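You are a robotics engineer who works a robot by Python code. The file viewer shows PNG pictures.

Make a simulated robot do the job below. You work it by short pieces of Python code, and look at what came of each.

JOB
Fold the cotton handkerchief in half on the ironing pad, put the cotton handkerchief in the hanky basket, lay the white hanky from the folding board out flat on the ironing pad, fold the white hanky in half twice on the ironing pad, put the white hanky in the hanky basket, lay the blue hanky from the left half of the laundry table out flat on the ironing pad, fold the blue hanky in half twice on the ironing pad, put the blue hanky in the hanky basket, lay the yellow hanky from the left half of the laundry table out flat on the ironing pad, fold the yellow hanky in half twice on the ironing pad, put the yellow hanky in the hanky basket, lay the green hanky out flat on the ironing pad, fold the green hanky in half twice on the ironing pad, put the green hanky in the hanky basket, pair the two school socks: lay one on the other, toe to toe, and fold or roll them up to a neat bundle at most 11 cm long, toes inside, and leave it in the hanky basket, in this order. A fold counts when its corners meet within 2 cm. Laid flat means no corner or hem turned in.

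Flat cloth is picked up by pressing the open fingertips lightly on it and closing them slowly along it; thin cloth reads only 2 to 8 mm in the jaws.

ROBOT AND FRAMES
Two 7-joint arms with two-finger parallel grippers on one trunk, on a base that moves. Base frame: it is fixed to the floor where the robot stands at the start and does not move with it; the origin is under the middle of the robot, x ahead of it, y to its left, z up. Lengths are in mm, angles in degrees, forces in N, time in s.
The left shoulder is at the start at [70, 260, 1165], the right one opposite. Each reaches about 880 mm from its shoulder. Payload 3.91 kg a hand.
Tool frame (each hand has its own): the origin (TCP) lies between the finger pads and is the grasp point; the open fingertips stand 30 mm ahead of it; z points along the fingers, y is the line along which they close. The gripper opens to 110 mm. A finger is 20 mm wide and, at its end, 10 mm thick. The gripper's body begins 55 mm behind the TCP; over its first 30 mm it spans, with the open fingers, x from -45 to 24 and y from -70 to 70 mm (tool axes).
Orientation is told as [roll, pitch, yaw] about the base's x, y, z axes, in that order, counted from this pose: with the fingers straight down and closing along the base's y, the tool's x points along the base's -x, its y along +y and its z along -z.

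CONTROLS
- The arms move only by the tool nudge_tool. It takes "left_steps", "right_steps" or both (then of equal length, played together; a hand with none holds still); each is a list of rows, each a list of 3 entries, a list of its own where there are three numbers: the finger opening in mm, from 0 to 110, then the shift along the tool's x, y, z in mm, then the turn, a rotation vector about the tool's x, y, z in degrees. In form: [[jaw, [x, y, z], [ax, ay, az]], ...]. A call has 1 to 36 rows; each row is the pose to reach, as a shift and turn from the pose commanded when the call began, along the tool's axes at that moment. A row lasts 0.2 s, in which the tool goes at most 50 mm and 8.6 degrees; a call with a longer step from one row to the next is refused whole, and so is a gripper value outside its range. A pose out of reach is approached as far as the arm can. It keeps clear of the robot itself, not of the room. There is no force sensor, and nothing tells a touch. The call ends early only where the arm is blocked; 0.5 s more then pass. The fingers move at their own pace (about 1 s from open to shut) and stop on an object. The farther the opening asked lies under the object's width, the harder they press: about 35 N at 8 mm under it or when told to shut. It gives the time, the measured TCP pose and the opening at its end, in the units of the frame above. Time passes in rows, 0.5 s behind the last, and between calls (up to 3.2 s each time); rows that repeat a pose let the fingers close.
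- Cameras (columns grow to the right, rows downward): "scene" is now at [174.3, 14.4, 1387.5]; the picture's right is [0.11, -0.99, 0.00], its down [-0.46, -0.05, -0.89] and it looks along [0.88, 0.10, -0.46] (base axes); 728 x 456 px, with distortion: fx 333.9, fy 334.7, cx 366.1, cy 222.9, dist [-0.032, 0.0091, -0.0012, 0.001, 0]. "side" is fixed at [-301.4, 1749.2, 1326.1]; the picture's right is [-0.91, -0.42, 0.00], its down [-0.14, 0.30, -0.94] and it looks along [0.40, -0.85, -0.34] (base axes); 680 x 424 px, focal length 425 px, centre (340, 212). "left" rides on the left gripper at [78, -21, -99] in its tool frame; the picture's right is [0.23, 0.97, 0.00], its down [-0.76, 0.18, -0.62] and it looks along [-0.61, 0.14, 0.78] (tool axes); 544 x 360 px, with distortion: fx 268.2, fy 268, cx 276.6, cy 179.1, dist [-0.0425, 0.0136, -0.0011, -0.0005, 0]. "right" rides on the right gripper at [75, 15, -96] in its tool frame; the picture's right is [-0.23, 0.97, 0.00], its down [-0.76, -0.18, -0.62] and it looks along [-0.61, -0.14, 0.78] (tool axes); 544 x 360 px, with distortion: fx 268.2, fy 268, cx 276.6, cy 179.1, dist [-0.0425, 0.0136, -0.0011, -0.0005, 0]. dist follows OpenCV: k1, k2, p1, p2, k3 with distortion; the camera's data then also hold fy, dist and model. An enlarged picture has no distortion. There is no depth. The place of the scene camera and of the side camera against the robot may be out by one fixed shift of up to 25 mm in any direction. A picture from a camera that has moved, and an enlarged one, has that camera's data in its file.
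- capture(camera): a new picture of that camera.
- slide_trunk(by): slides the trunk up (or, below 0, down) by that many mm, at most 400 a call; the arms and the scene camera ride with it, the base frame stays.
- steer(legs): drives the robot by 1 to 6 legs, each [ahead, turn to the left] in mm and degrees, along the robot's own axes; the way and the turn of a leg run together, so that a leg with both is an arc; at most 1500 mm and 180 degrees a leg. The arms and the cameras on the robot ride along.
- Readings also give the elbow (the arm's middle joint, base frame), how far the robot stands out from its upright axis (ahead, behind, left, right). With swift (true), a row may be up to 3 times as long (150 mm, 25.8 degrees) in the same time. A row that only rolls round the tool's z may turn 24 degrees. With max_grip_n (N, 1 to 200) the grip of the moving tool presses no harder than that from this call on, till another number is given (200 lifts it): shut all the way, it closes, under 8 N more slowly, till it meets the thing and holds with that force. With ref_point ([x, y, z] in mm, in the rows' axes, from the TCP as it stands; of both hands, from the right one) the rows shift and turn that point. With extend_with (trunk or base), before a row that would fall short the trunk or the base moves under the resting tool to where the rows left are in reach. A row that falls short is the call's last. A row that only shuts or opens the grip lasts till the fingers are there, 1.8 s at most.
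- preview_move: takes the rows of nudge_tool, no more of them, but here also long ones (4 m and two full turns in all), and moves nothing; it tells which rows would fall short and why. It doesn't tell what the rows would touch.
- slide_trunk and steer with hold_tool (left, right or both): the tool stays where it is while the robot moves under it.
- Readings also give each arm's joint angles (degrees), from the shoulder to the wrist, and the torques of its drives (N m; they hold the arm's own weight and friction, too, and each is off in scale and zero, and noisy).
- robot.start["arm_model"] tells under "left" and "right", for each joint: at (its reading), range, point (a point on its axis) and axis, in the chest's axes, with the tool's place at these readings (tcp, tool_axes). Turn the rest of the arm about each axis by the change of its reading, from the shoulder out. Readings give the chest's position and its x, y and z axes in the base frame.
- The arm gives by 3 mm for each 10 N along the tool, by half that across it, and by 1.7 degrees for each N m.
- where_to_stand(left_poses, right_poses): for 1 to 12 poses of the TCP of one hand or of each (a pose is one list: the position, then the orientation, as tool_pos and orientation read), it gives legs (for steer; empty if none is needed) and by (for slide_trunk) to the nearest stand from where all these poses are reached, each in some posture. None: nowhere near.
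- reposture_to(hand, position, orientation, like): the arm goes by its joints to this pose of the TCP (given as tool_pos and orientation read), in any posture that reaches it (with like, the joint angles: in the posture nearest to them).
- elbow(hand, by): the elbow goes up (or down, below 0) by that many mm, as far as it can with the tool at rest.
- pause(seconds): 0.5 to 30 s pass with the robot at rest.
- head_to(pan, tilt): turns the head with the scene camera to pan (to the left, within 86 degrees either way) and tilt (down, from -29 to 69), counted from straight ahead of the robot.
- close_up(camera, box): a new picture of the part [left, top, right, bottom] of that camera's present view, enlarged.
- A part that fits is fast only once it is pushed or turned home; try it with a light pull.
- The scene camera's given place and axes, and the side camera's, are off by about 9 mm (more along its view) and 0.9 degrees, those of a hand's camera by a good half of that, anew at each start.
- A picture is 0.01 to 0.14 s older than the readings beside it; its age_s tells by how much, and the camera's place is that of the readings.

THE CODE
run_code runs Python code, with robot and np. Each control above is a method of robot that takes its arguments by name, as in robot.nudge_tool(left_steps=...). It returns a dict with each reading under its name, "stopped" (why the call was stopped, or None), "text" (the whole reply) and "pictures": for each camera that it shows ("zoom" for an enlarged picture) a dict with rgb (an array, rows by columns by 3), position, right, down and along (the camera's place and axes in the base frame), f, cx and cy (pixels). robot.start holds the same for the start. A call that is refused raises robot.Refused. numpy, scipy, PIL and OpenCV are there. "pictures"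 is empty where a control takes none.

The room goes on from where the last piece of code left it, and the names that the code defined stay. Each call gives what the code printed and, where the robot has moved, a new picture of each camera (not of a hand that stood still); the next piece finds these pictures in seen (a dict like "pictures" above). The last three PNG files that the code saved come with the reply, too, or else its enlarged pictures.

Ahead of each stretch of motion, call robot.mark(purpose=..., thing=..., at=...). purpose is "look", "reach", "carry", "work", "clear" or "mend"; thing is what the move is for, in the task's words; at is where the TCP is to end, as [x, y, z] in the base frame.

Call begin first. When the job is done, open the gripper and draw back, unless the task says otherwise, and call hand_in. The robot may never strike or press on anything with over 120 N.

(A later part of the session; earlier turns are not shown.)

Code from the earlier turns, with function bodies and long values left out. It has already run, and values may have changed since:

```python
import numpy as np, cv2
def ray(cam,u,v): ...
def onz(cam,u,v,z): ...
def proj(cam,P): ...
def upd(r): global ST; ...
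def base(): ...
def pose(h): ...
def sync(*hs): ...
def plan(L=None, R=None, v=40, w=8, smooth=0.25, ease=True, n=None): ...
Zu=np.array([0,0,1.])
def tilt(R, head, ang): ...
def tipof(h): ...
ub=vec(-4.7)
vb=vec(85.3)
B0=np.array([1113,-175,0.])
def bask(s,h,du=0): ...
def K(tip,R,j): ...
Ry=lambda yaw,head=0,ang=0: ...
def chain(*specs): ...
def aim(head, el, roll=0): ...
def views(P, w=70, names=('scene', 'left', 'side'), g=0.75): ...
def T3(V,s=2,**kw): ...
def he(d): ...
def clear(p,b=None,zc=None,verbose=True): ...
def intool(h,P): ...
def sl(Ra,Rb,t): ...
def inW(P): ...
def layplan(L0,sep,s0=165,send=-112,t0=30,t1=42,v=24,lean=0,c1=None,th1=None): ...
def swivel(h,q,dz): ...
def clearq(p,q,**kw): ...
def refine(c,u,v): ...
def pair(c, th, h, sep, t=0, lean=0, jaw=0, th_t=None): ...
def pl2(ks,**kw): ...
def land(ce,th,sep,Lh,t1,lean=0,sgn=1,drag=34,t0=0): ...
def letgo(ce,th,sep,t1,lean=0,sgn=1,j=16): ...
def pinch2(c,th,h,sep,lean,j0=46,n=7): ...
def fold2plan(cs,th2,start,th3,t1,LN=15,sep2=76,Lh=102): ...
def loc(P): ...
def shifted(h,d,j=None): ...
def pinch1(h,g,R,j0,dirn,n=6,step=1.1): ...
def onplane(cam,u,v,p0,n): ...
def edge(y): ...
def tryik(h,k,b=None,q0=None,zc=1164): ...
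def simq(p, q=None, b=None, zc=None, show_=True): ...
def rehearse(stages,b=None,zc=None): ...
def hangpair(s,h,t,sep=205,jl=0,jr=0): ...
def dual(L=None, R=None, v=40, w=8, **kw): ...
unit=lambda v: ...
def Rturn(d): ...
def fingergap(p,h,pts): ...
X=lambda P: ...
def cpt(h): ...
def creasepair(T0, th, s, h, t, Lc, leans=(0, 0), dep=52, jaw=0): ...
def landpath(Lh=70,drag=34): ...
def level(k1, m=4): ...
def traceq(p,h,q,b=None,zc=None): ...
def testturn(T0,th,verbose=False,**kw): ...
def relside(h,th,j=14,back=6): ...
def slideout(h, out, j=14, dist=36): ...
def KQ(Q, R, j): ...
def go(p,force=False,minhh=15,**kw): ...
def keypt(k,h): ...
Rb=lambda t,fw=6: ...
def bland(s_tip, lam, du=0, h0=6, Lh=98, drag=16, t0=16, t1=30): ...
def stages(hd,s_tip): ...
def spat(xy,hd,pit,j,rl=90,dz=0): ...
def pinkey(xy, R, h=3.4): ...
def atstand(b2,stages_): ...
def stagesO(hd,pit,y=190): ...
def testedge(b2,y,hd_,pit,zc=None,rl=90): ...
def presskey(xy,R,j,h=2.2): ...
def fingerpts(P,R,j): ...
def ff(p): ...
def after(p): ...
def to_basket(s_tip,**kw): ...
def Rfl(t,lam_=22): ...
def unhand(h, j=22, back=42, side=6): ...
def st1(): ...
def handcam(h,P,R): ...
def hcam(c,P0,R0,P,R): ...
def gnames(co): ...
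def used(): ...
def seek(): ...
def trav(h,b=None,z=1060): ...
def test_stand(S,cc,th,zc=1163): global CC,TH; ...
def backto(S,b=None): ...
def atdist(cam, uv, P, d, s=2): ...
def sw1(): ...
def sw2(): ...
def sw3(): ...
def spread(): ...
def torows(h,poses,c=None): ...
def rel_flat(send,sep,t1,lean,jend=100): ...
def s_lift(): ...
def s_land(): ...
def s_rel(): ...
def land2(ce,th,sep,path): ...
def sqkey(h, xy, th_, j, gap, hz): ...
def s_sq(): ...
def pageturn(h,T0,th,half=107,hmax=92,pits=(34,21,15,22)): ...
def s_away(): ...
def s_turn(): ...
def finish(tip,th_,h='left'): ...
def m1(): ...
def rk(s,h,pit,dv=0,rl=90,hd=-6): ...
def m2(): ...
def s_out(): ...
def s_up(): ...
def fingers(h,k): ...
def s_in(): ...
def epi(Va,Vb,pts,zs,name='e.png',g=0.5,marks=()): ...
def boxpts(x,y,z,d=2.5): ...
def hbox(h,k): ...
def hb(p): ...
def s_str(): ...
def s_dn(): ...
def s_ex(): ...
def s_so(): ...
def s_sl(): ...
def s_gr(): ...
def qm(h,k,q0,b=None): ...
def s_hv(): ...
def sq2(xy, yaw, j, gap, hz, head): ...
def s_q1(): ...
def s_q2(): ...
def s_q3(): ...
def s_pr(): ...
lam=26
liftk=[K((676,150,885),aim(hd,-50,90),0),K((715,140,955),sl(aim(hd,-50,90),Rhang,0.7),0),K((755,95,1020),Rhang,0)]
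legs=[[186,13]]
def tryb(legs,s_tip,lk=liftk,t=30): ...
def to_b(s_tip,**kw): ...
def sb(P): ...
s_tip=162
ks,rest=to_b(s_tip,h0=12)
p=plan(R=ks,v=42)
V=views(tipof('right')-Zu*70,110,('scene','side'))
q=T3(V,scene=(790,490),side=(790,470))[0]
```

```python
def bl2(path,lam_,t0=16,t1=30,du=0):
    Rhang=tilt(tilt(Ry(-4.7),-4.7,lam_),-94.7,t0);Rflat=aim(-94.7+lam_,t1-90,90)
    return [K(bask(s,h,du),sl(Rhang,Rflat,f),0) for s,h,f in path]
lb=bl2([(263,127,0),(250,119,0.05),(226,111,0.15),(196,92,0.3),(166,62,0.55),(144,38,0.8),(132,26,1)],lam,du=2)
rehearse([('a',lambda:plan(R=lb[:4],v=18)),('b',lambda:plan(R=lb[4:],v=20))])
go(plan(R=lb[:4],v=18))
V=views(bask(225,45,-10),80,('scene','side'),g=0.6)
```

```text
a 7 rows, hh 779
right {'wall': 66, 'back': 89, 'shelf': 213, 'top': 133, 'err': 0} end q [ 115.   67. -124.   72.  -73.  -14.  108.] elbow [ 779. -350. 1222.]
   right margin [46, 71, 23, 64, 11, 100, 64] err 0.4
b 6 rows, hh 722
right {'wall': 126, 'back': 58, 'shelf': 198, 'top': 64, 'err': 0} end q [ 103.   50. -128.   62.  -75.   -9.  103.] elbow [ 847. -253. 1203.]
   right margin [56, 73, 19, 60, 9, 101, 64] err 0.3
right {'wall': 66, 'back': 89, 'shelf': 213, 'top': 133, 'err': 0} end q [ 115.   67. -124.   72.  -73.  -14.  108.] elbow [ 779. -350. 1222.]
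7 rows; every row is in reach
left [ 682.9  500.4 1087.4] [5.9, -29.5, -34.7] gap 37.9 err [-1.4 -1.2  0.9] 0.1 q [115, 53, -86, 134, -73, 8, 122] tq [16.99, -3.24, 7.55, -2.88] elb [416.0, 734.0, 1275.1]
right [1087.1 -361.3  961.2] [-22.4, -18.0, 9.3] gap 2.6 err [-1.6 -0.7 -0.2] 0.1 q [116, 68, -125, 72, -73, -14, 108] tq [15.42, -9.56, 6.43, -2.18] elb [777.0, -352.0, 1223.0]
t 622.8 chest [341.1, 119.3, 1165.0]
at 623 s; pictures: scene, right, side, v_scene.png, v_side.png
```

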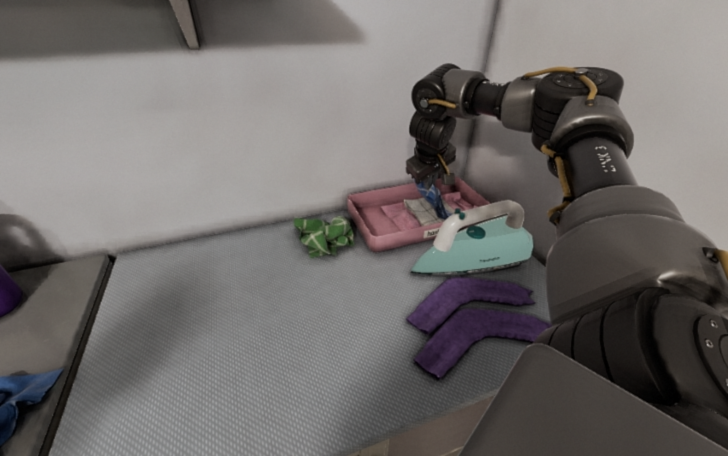

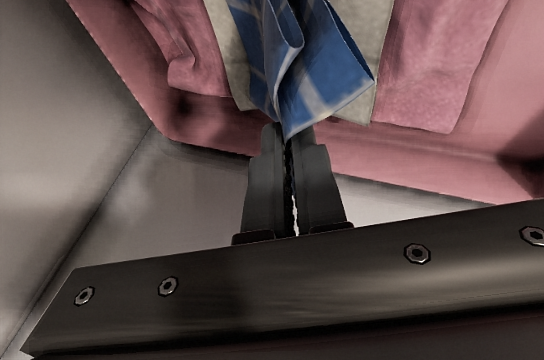

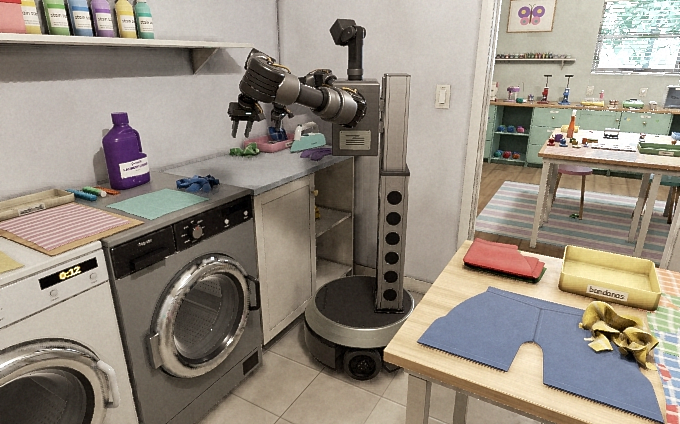

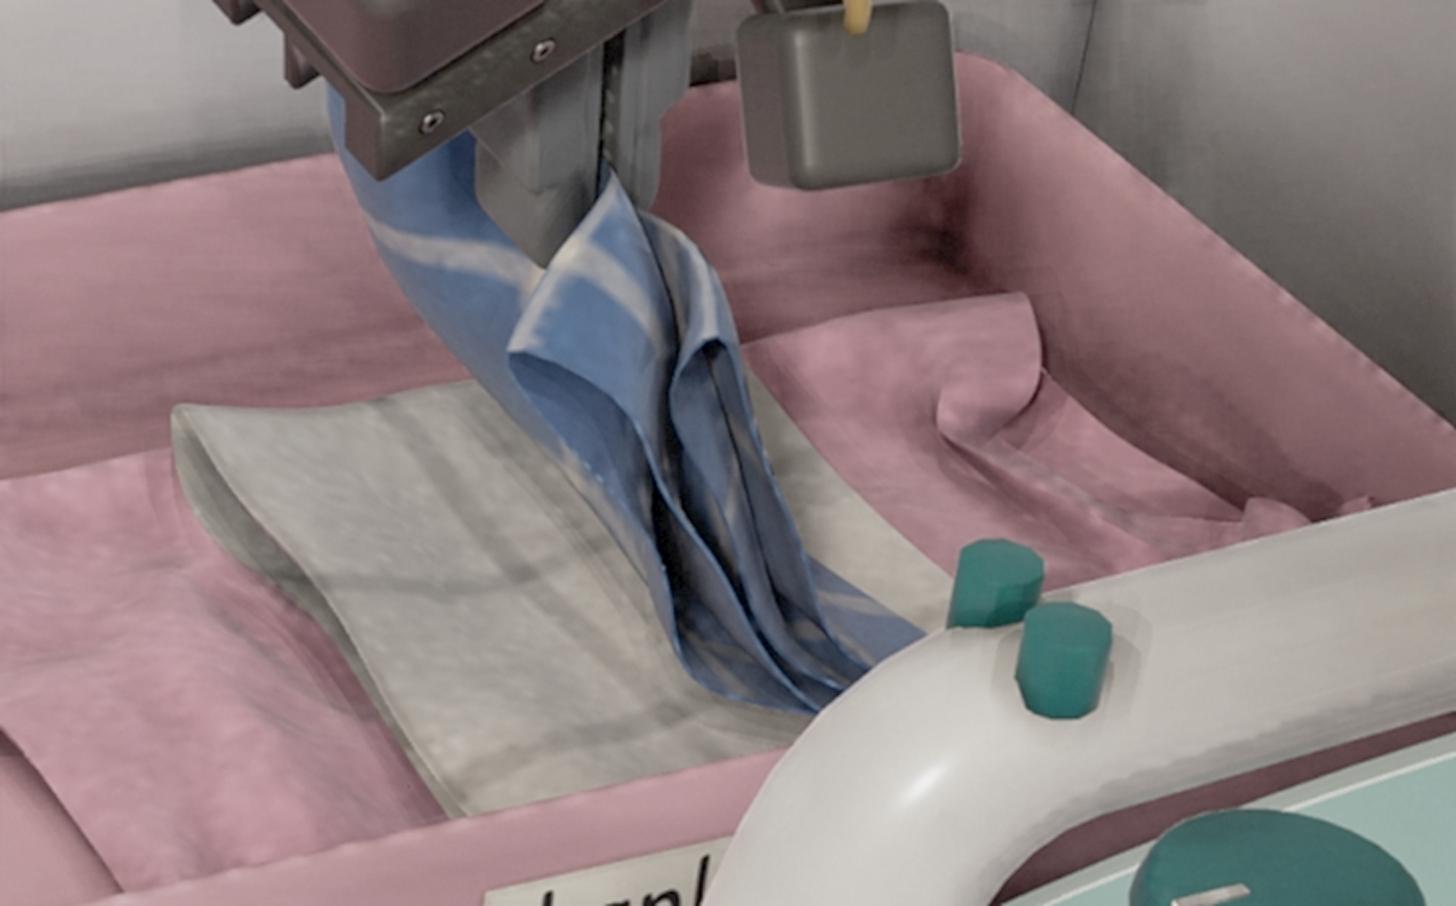

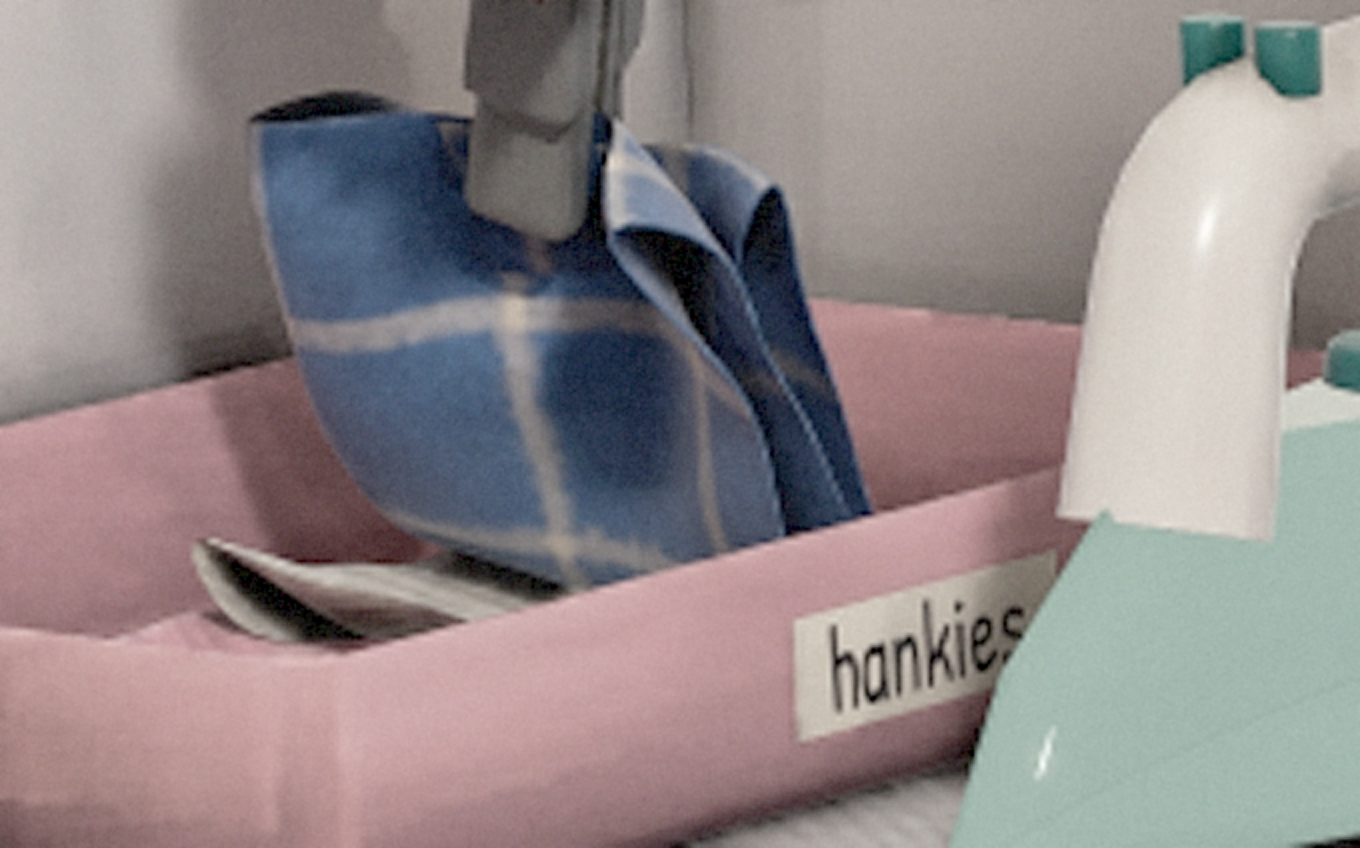

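```python
lb=bl2([(166,64,0.45),(143,42,0.65),(134,30,0.8)],lam,du=2)
go(plan(R=lb,v=18))
V=views(bask(185,20,-10),80,('scene','side','right'),g=0.6)
```

```text
right {'wall': 123, 'back': 66, 'shelf': 198, 'top': 68, 'err': 0} end q [ 104.   54. -128.   66.  -73.  -10.  108.] elbow [ 836. -274. 1208.]
7 rows; every row is in reach
left [ 682.9  500.2 1087.5] [6.0, -29.5, -34.7] gap 37.9 err [-1.4 -1.4  1. ] 0.2 q [115, 53, -86, 134, -73, 8, 122] tq [16.5, -3.33, 6.74, -2.76] elb [416.0, 734.0, 1275.1]
right [1095.5 -296.7  899. ] [-28.2, -5.3, 18.1] gap 2.6 err [-1.8 -0.7 -0.3] 0.1 q [104, 54, -126, 67, -74, -12, 108] tq [19.1, -5.43, 5.13, -2.69] elb [835.0, -277.0, 1206.0]
t 624.7 chest [341.1, 119.0, 1165.0]
at 625 s; pictures: scene, right, side, v_scene.png, v_side.png, v_right.png
```

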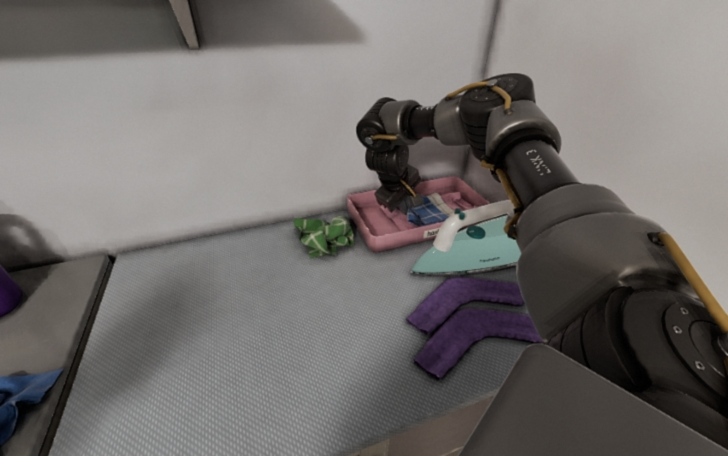

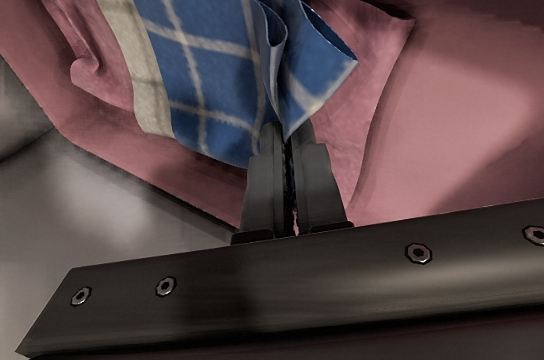

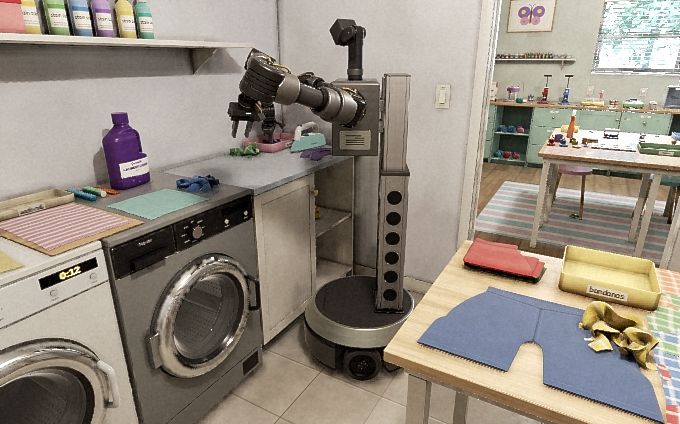

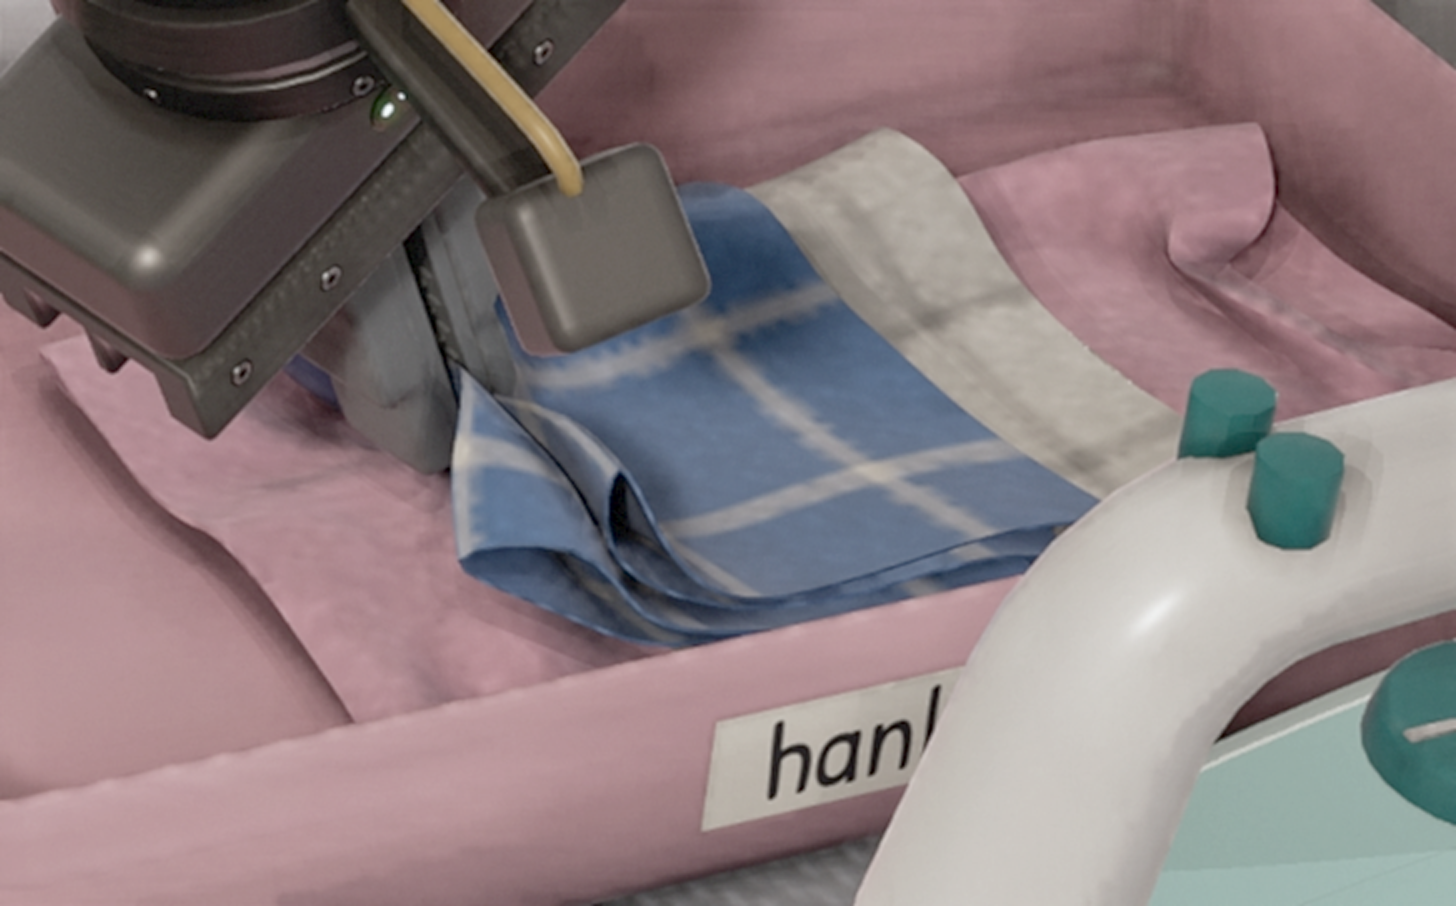

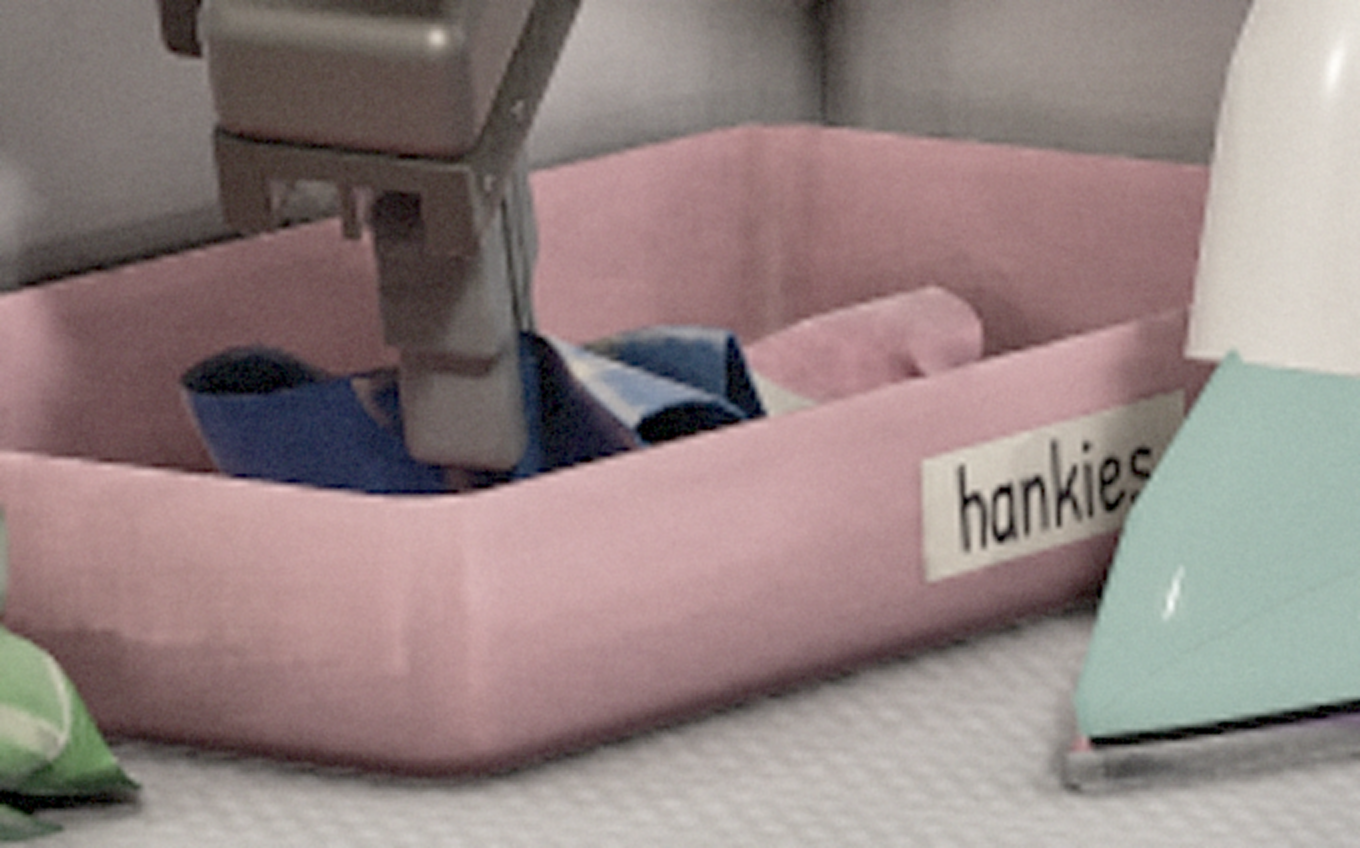

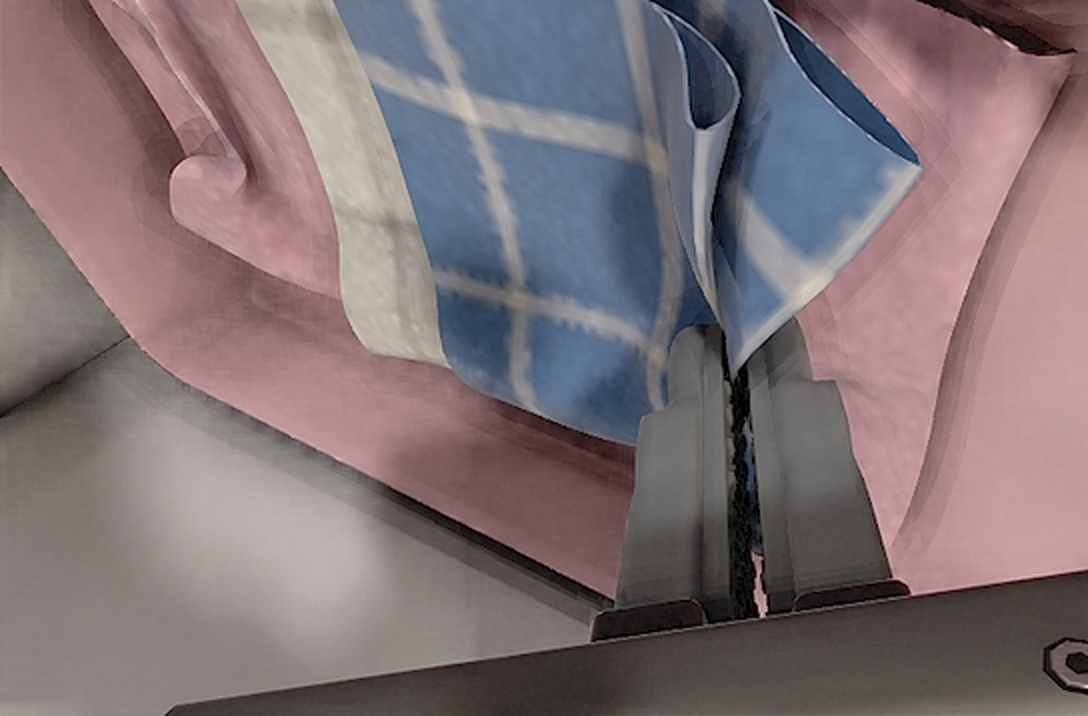

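```python
def rimclear(p,h='right'):
    out=[]
    for k in p[h]:
        P=hbox(h,k);d=P-B0;s=-d@vb;u=d@ub;z=P[:,2]
        ds=np.abs(s-172.5)-172.5;du_=np.abs(u)-95
        dd=np.where((ds<0)&(du_<0),np.minimum(-ds,-du_),np.hypot(np.maximum(ds,0),np.maximum(du_,0)))
        out.append(round(float(np.hypot(dd,np.maximum(z-893,0)).min())))
    return out
Rf=Rfl(33,lam);Rup=tilt(Ry(14),-58,26)
def s_fin(): return plan(R=[K(bask(127,20,2),Rf,0)],v=12,w=5)
p=chain(s_fin,lambda:unhand('right'),lambda:plan(R=[K(bask(98,95,-14),sl(Rf,Rup,0.5),22),K((1005,-250,985),tilt(Ry(16),-60,25),22)],v=35))
print(rimclear(p));simq(p);clear(p)
```

```text
[27, 20, 13, 17, 17, 22, 27, 44, 62, 68, 61, 67, 79, 84]
   right margin [35, 72, 4, 43, 0, 103, 40] err 0.2
right {'wall': 164, 'back': 59, 'shelf': 91, 'top': 52, 'err': 0} end q [ 135.   55. -143.  101.  -84.   -1.  132.] elbow [ 785. -304. 1312.]
at 625 s; pictures: none, as the robot has not moved
```

```python
robot.mark(purpose='clear',thing='blue hanky (folded)',at=[float(x) for x in p['right'][-1][0].round(0)])
go(p)
V=views(bask(190,15,-10),85,('scene','side','right'),g=0.6)
```

```text
right {'wall': 164, 'back': 59, 'shelf': 91, 'top': 52, 'err': 0} end q [ 135.   55. -143.  101.  -84.   -1.  132.] elbow [ 785. -304. 1312.]
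14 rows; every row is in reach
left [ 683.1  500.3 1087.2] [5.9, -29.4, -34.7] gap 37.9 err [-1.2 -1.3  0.7] 0.1 q [115, 53, -86, 134, -73, 8, 122] tq [18.07, -3.31, 7.4, -2.21] elb [416.0, 734.0, 1274.0]
right [ 996.9 -240.2 1011.6] [-24.5, -5.8, 17.3] gap 21.7 err [-1.8 -1.2 -0.6] 0.2 q [135, 55, -144, 101, -84, -1, 132] tq [16.38, -12.62, 6.18, -3.45] elb [783.0, -305.0, 1312.0]
t 628.0 chest [341.3, 119.1, 1164.8]
at 628 s; pictures: scene, right, side, v_scene.png, v_side.png, v_right.png
```

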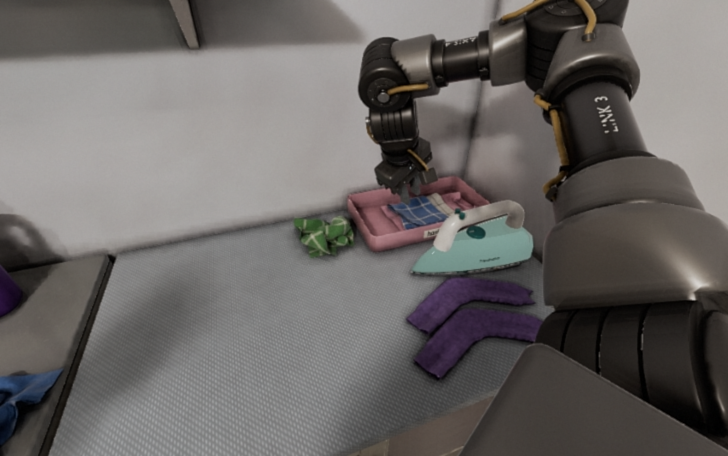

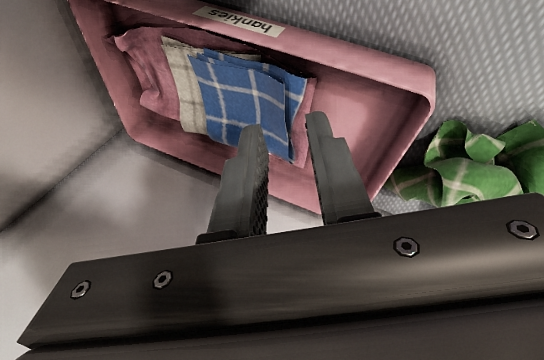

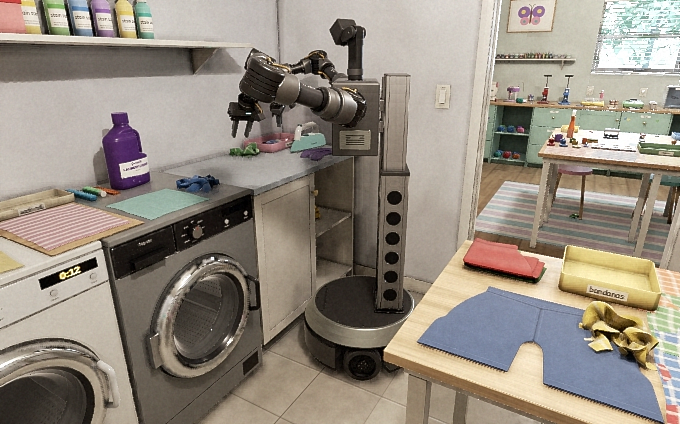

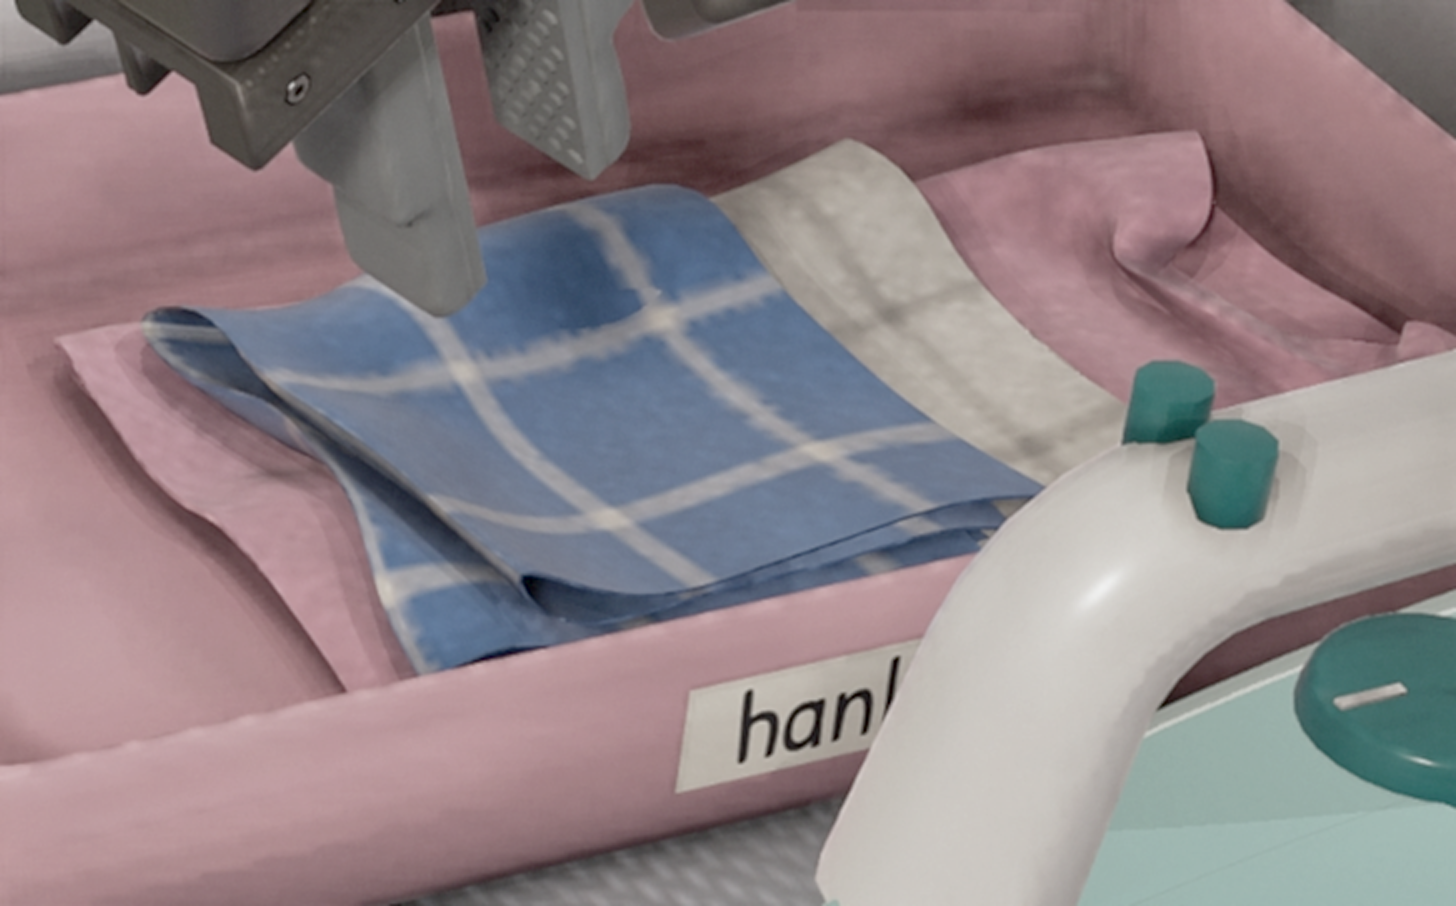

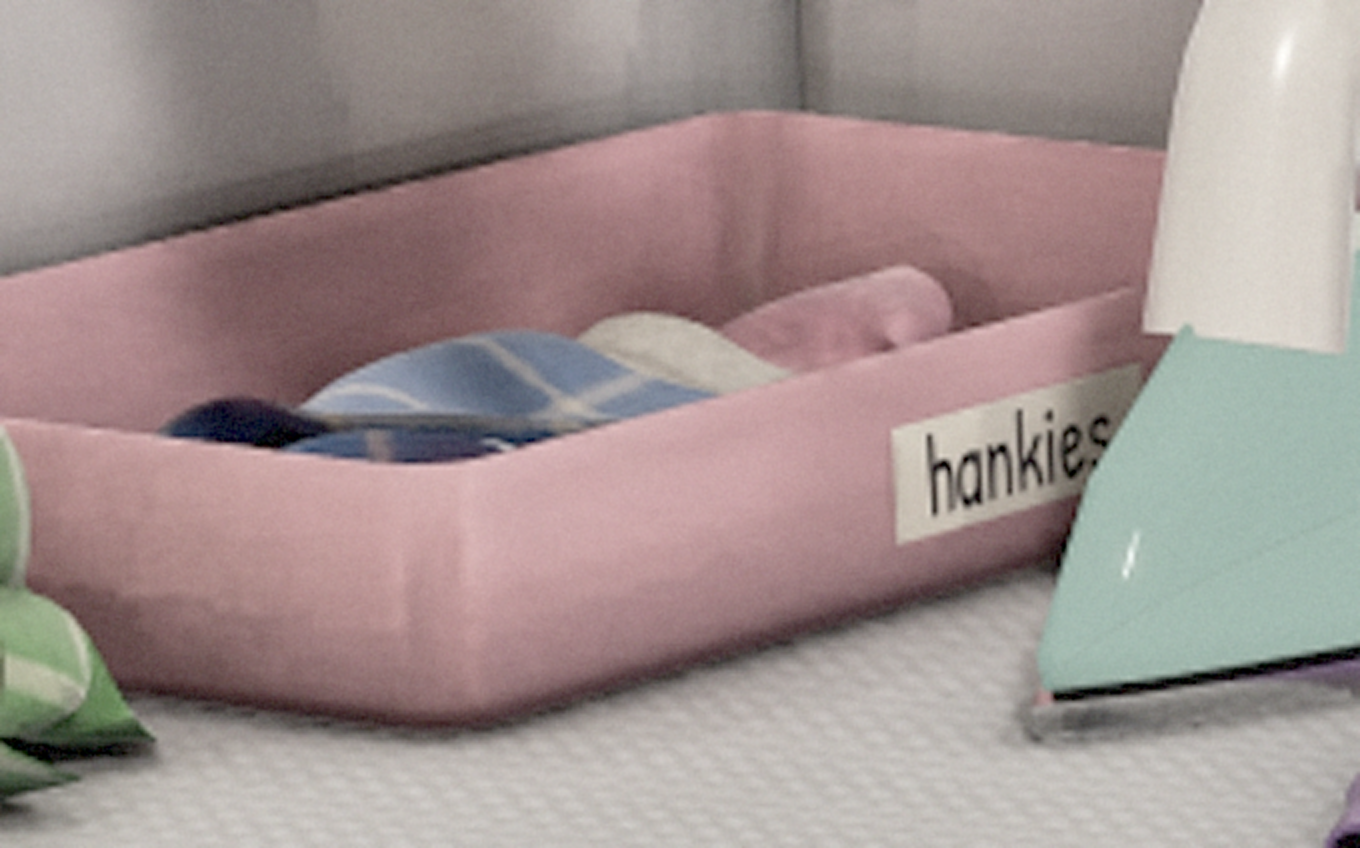

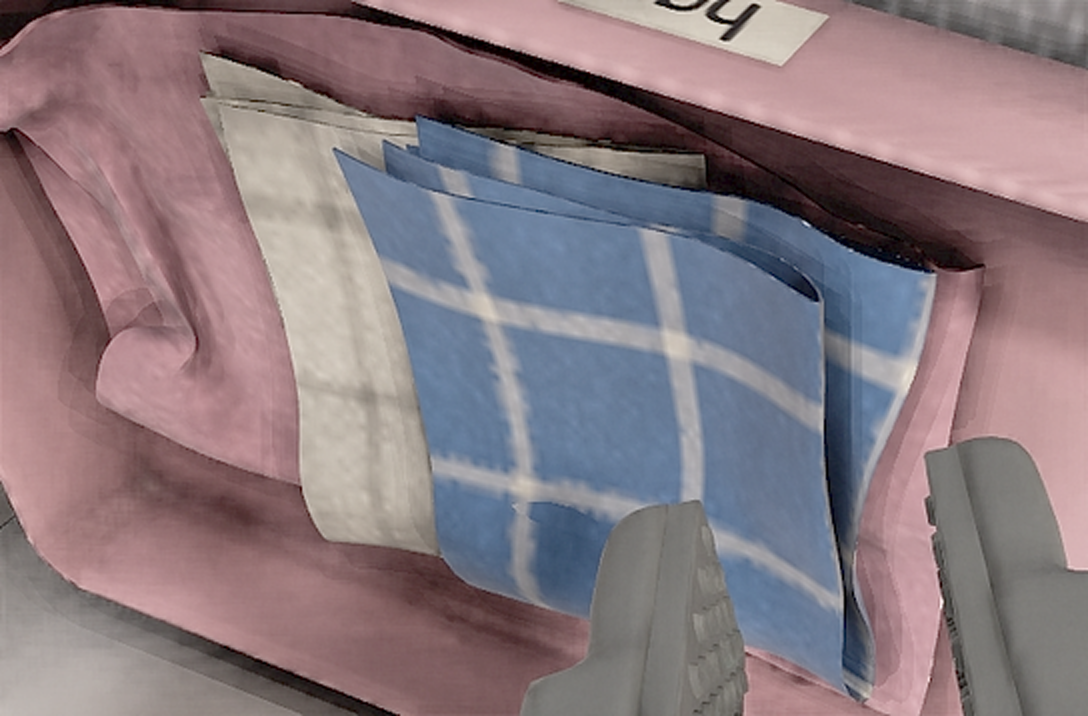

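```python
def sb1(P): d=np.array(P,float)-B0;return np.array([-d@vb,d@ub,P[2]-843]).round(1)
for nm,a,b in[('top stripe end',(935,530),(440,193)),('top hem stripe',(955,432),(383,265)),('cross',(820,452),(487,308)),('cross2',(605,519),(678,345)),('upper crease end',(523,577),(820,299)),('lower stripe',(388,592),(905,388))]:
    q,e=T3(V,scene=a,right=b);print(nm,sb1(q),e)
for nm,uv,z in[('top',(334,148),861),('inner',(383,141),859),('low2',(416,116),857),('low crease end',(935,272),853),('w1',(200,52),850),('w2',(200,98),852),('w3',(222,112),854)]:
    print(nm,sb1(onz(V['right'],uv[0]/2,uv[1]/2,z)))
V2=views(bask(250,12,-50),32,('right',),g=0.5)
```

```text
top stripe end [211.6 -46.8  18.2] [0.3, 0.3]
top hem stripe [222.2 -32.3  27.8] [0.3, 0.3]
cross [196.  -30.6  28.4] [0.6, 0.6]
cross2 [152.7 -33.   24.7] [1.9, 1.9]
upper crease end [118.9 -63.9  40.9] [1.9, 1.9]
lower stripe [104.9 -40.8  25.5] [1.0, 1.0]
top [237.  -49.2  18. ]
inner [225.9 -52.9  16. ]
low2 [218.4 -59.3  14. ]
low crease end [107.5 -57.7  10. ]
w1 [276.6 -54.4   7. ]
w2 [277.9 -45.    9. ]
w3 [270.8 -44.7  11. ]
at 628 s; pictures: v_right.png
```

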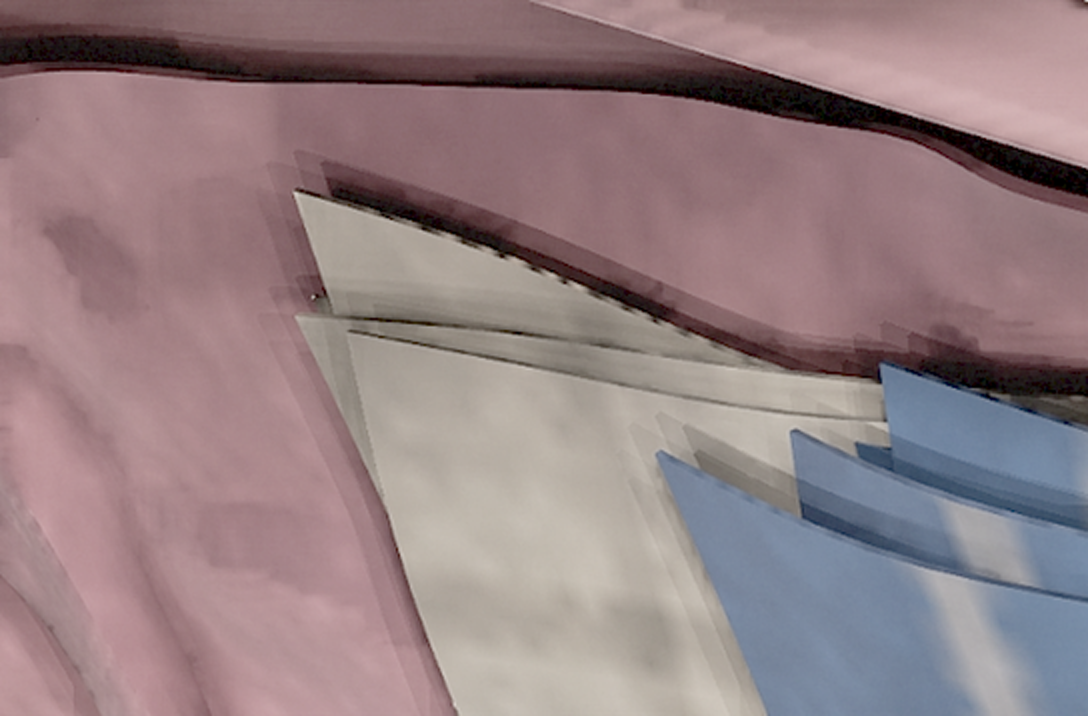

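```python
V2=views(bask(120,28,-35),40,('scene','side','right'),g=0.55)
print(V2['right']['position'].round(0),V2['scene']['position'].round(0))
```

```text
[ 910. -217. 1085.] [ 492.  104. 1362.]
at 628 s; pictures: v_scene.png, v_side.png, v_right.png
```

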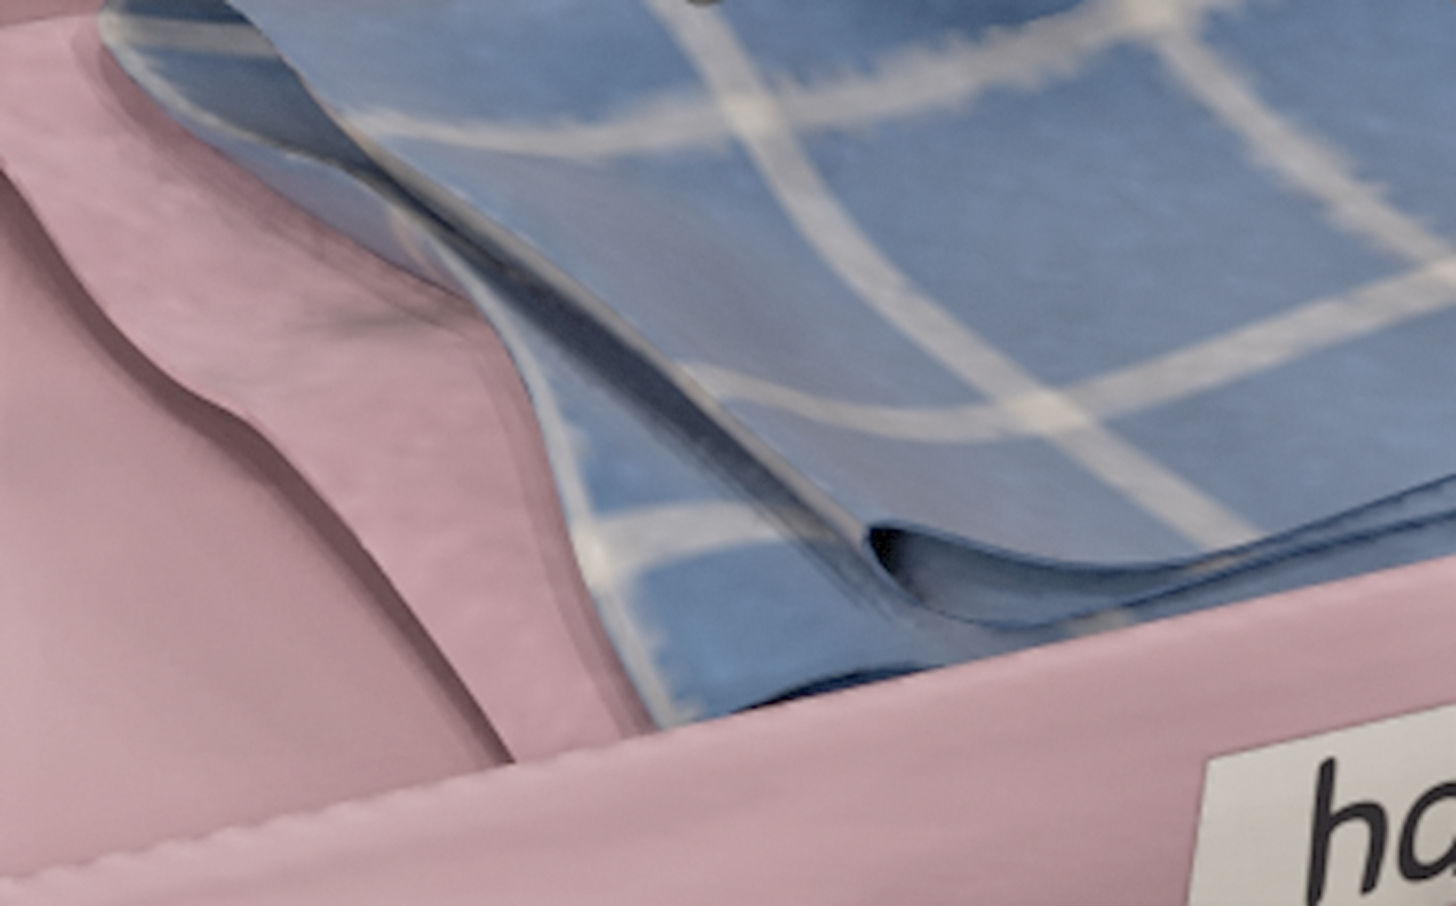

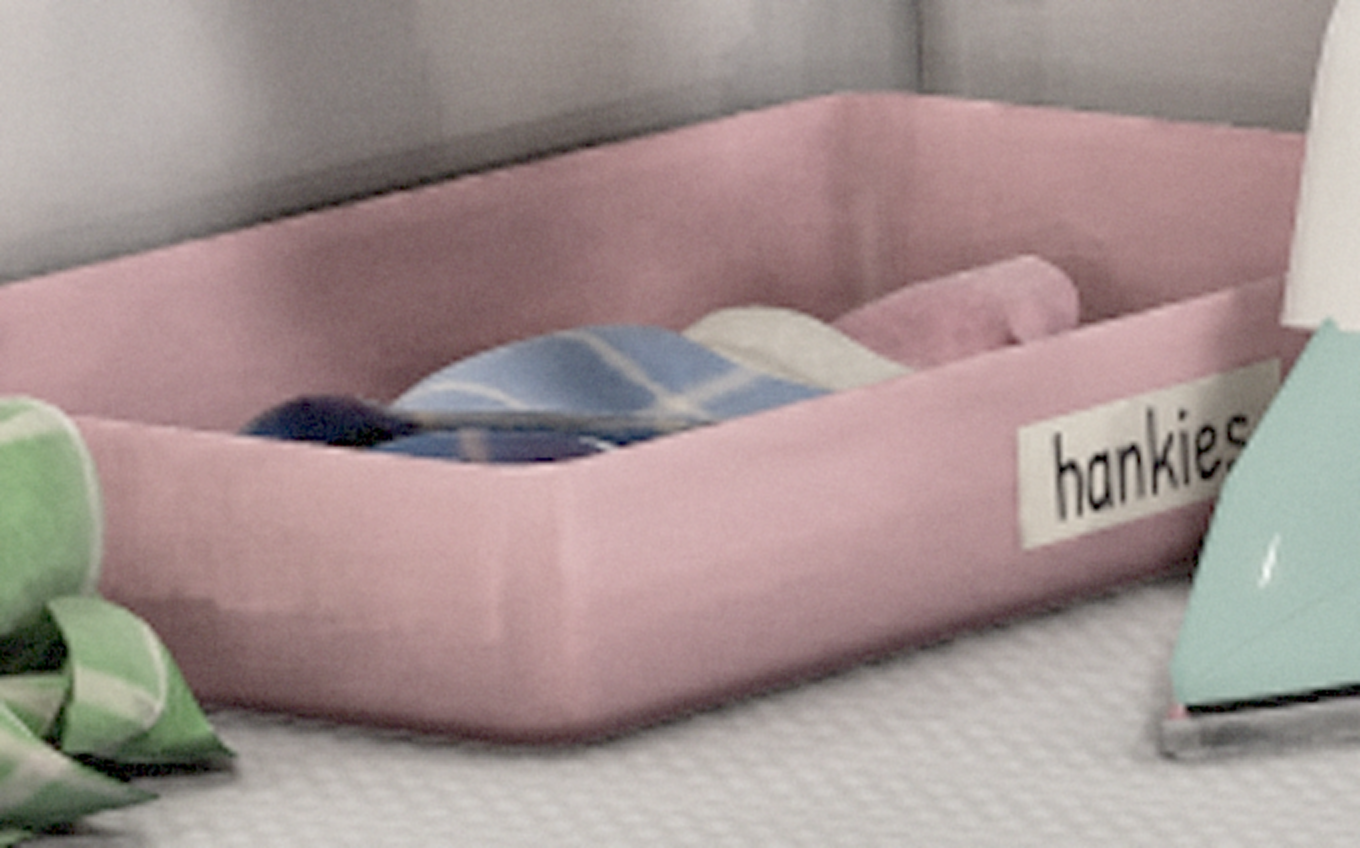

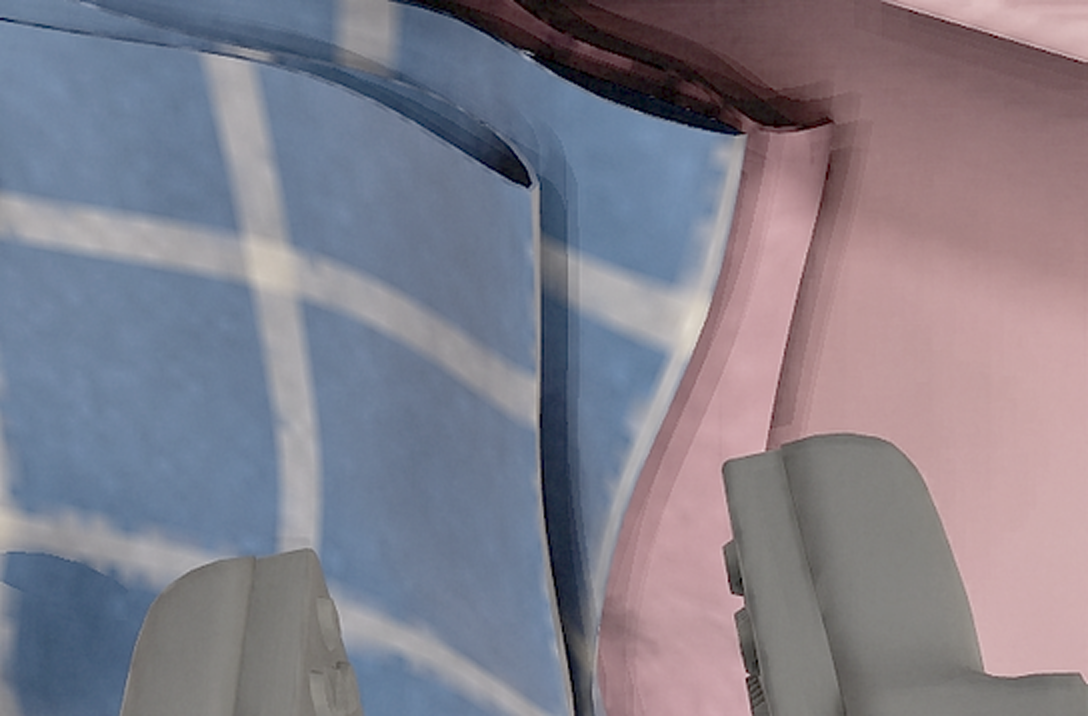

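```python
Pn,Rn=pose('right')
pts=np.array([Pn+Rn@np.array([sx*10,sy*10.85,30.]) for sy in(-1,1) for sx in(1,-1)])
print((proj(V['scene'],pts)*2).round(0).tolist())
print((proj(V['right'],pts)*2).round(0).tolist())
for nm,kw in[('upper end',dict(scene=(868,532),right=(536,186))),('upper stripe',dict(scene=(680,372),right=(536,400))),('cross2',dict(scene=(1047,412),right=(271,266))),('lower stripe',dict(scene=(595,562),right=(690,328))),('hem stripe',dict(scene=(1225,548),right=(230,58)))]:
    q,e=T3(V2,**kw);print(nm,sb1(q),e)
for nm,kw in[('cross A',dict(side=(680,405),scene=(1146,12))),('cross A',dict(side=(680,405),scene=(750,115)))]:
    q,e=T3(V2,**kw);print(nm,sb1(q),e)
print(sb1(T3(V,side=(565,412),right=(522,487))[0]),T3(V,side=(565,412),right=(522,487))[1],sb1(T3(V,side=(565,412),scene=(662,318))[0]),sb1(T3(V,right=(522,487),scene=(662,318))[0]))
```

```text
[[614.0, 211.0], [514.0, 147.0], [516.0, 306.0], [417.0, 241.0]]
[[703.0, 496.0], [750.0, 657.0], [916.0, 451.0], [945.0, 620.0]]
upper end [118.9 -63.2  40.2] [1.6, 1.6]
upper stripe [115.7 -36.5  38.8] [2.9, 2.9]
cross2 [153.4 -32.9  24.6] [1.5, 1.5]
lower stripe [104.4 -42.9  26.3] [1.7, 1.7]
hem stripe [158.2 -57.2  25.5] [1.7, 1.7]
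cross A [197.6  30.   17.7] [1.7, 1.7]
cross A [140.3  -7.9  35. ] [9.3, 9.3]
[200.1  31.3  14.5] [1.2, 1.2] [200.6  34.3  15.5] [188.3  13.7  31.6]
at 628 s; pictures: none, as the robot has not moved
```

```python
def fixcam(c,P,uv,s=2):
    o,d=ray(c,uv[0]/s,uv[1]/s);P=np.array(P,float);return (P-o)-d*((P-o)@d)
def shiftcam(c,d): c=dict(c);c['position']=np.array(c['position'])+d;return c
A_=T3(V,side=(565,412),right=(522,487))[0]
d1=fixcam(V['scene'],A_,(662,318));d2=fixcam(V['scene'],pts[0],(597,178));print(d1.round(1),d2.round(1))
dS=(d1+d2)/2
V3=dict(V2);V3['scene']=shiftcam(V2['scene'],dS);V4=dict(V);V4['scene']=shiftcam(V['scene'],dS)
for nm,kw in[('upper end',dict(scene=(868,532),right=(536,186))),('upper stripe',dict(scene=(680,372),right=(536,400))),('cross2',dict(scene=(1047,412),right=(271,266))),('lower stripe',dict(scene=(595,562),right=(690,328))),('hem stripe',dict(scene=(1225,548),right=(230,58)))]:
    q,e=T3(V3,**kw);print(nm,sb1(q),e)
for nm,a,b in[('top stripe end',(935,530),(440,193)),('top hem stripe',(955,432),(383,265)),('cross',(820,452),(487,308)),('upper stripe2',(270,378),(838,605)),('far end',(145,322),(860,700))]:
    q,e=T3(V4,scene=a,right=b);print(nm,sb1(q),e)
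for nm,uv,z in[('top',(334,148),856),('inner',(383,141),853),('low2',(416,116),851),('low crease end',(935,272),847)]:
    print(nm,sb1(onz(V['right'],uv[0]/2,uv[1]/2,z)))
```

```text
[-2.8 -0.8 -2.8] [-3.7 -1.1 -3.9]
upper end [122.7 -58.6  31.6] [0.0, 0.0]
upper stripe [119.1 -31.8  30.9] [1.0, 1.0]
cross2 [159.6 -25.2  13.2] [0.0, 0.0]
lower stripe [107.1 -39.4  19.1] [0.2, 0.2]
hem stripe [164.6 -50.3  14. ] [0.5, 0.5]
top stripe end [221.7 -37.2   4.1] [0.1, 0.1]
top hem stripe [234.7 -19.8  11.8] [0.5, 0.5]
cross [206.8 -18.5  13. ] [0.1, 0.1]
upper stripe2 [110.8  18.9  27.2] [0.0, 0.0]
far end [103.2  58.7  17.2] [0.3, 0.3]
top [241.  -45.9  13. ]
inner [230.3 -49.1  10. ]
low2 [222.6 -55.6   8. ]
low crease end [108.7 -54.    4. ]
at 628 s; pictures: none, as the robot has not moved
```

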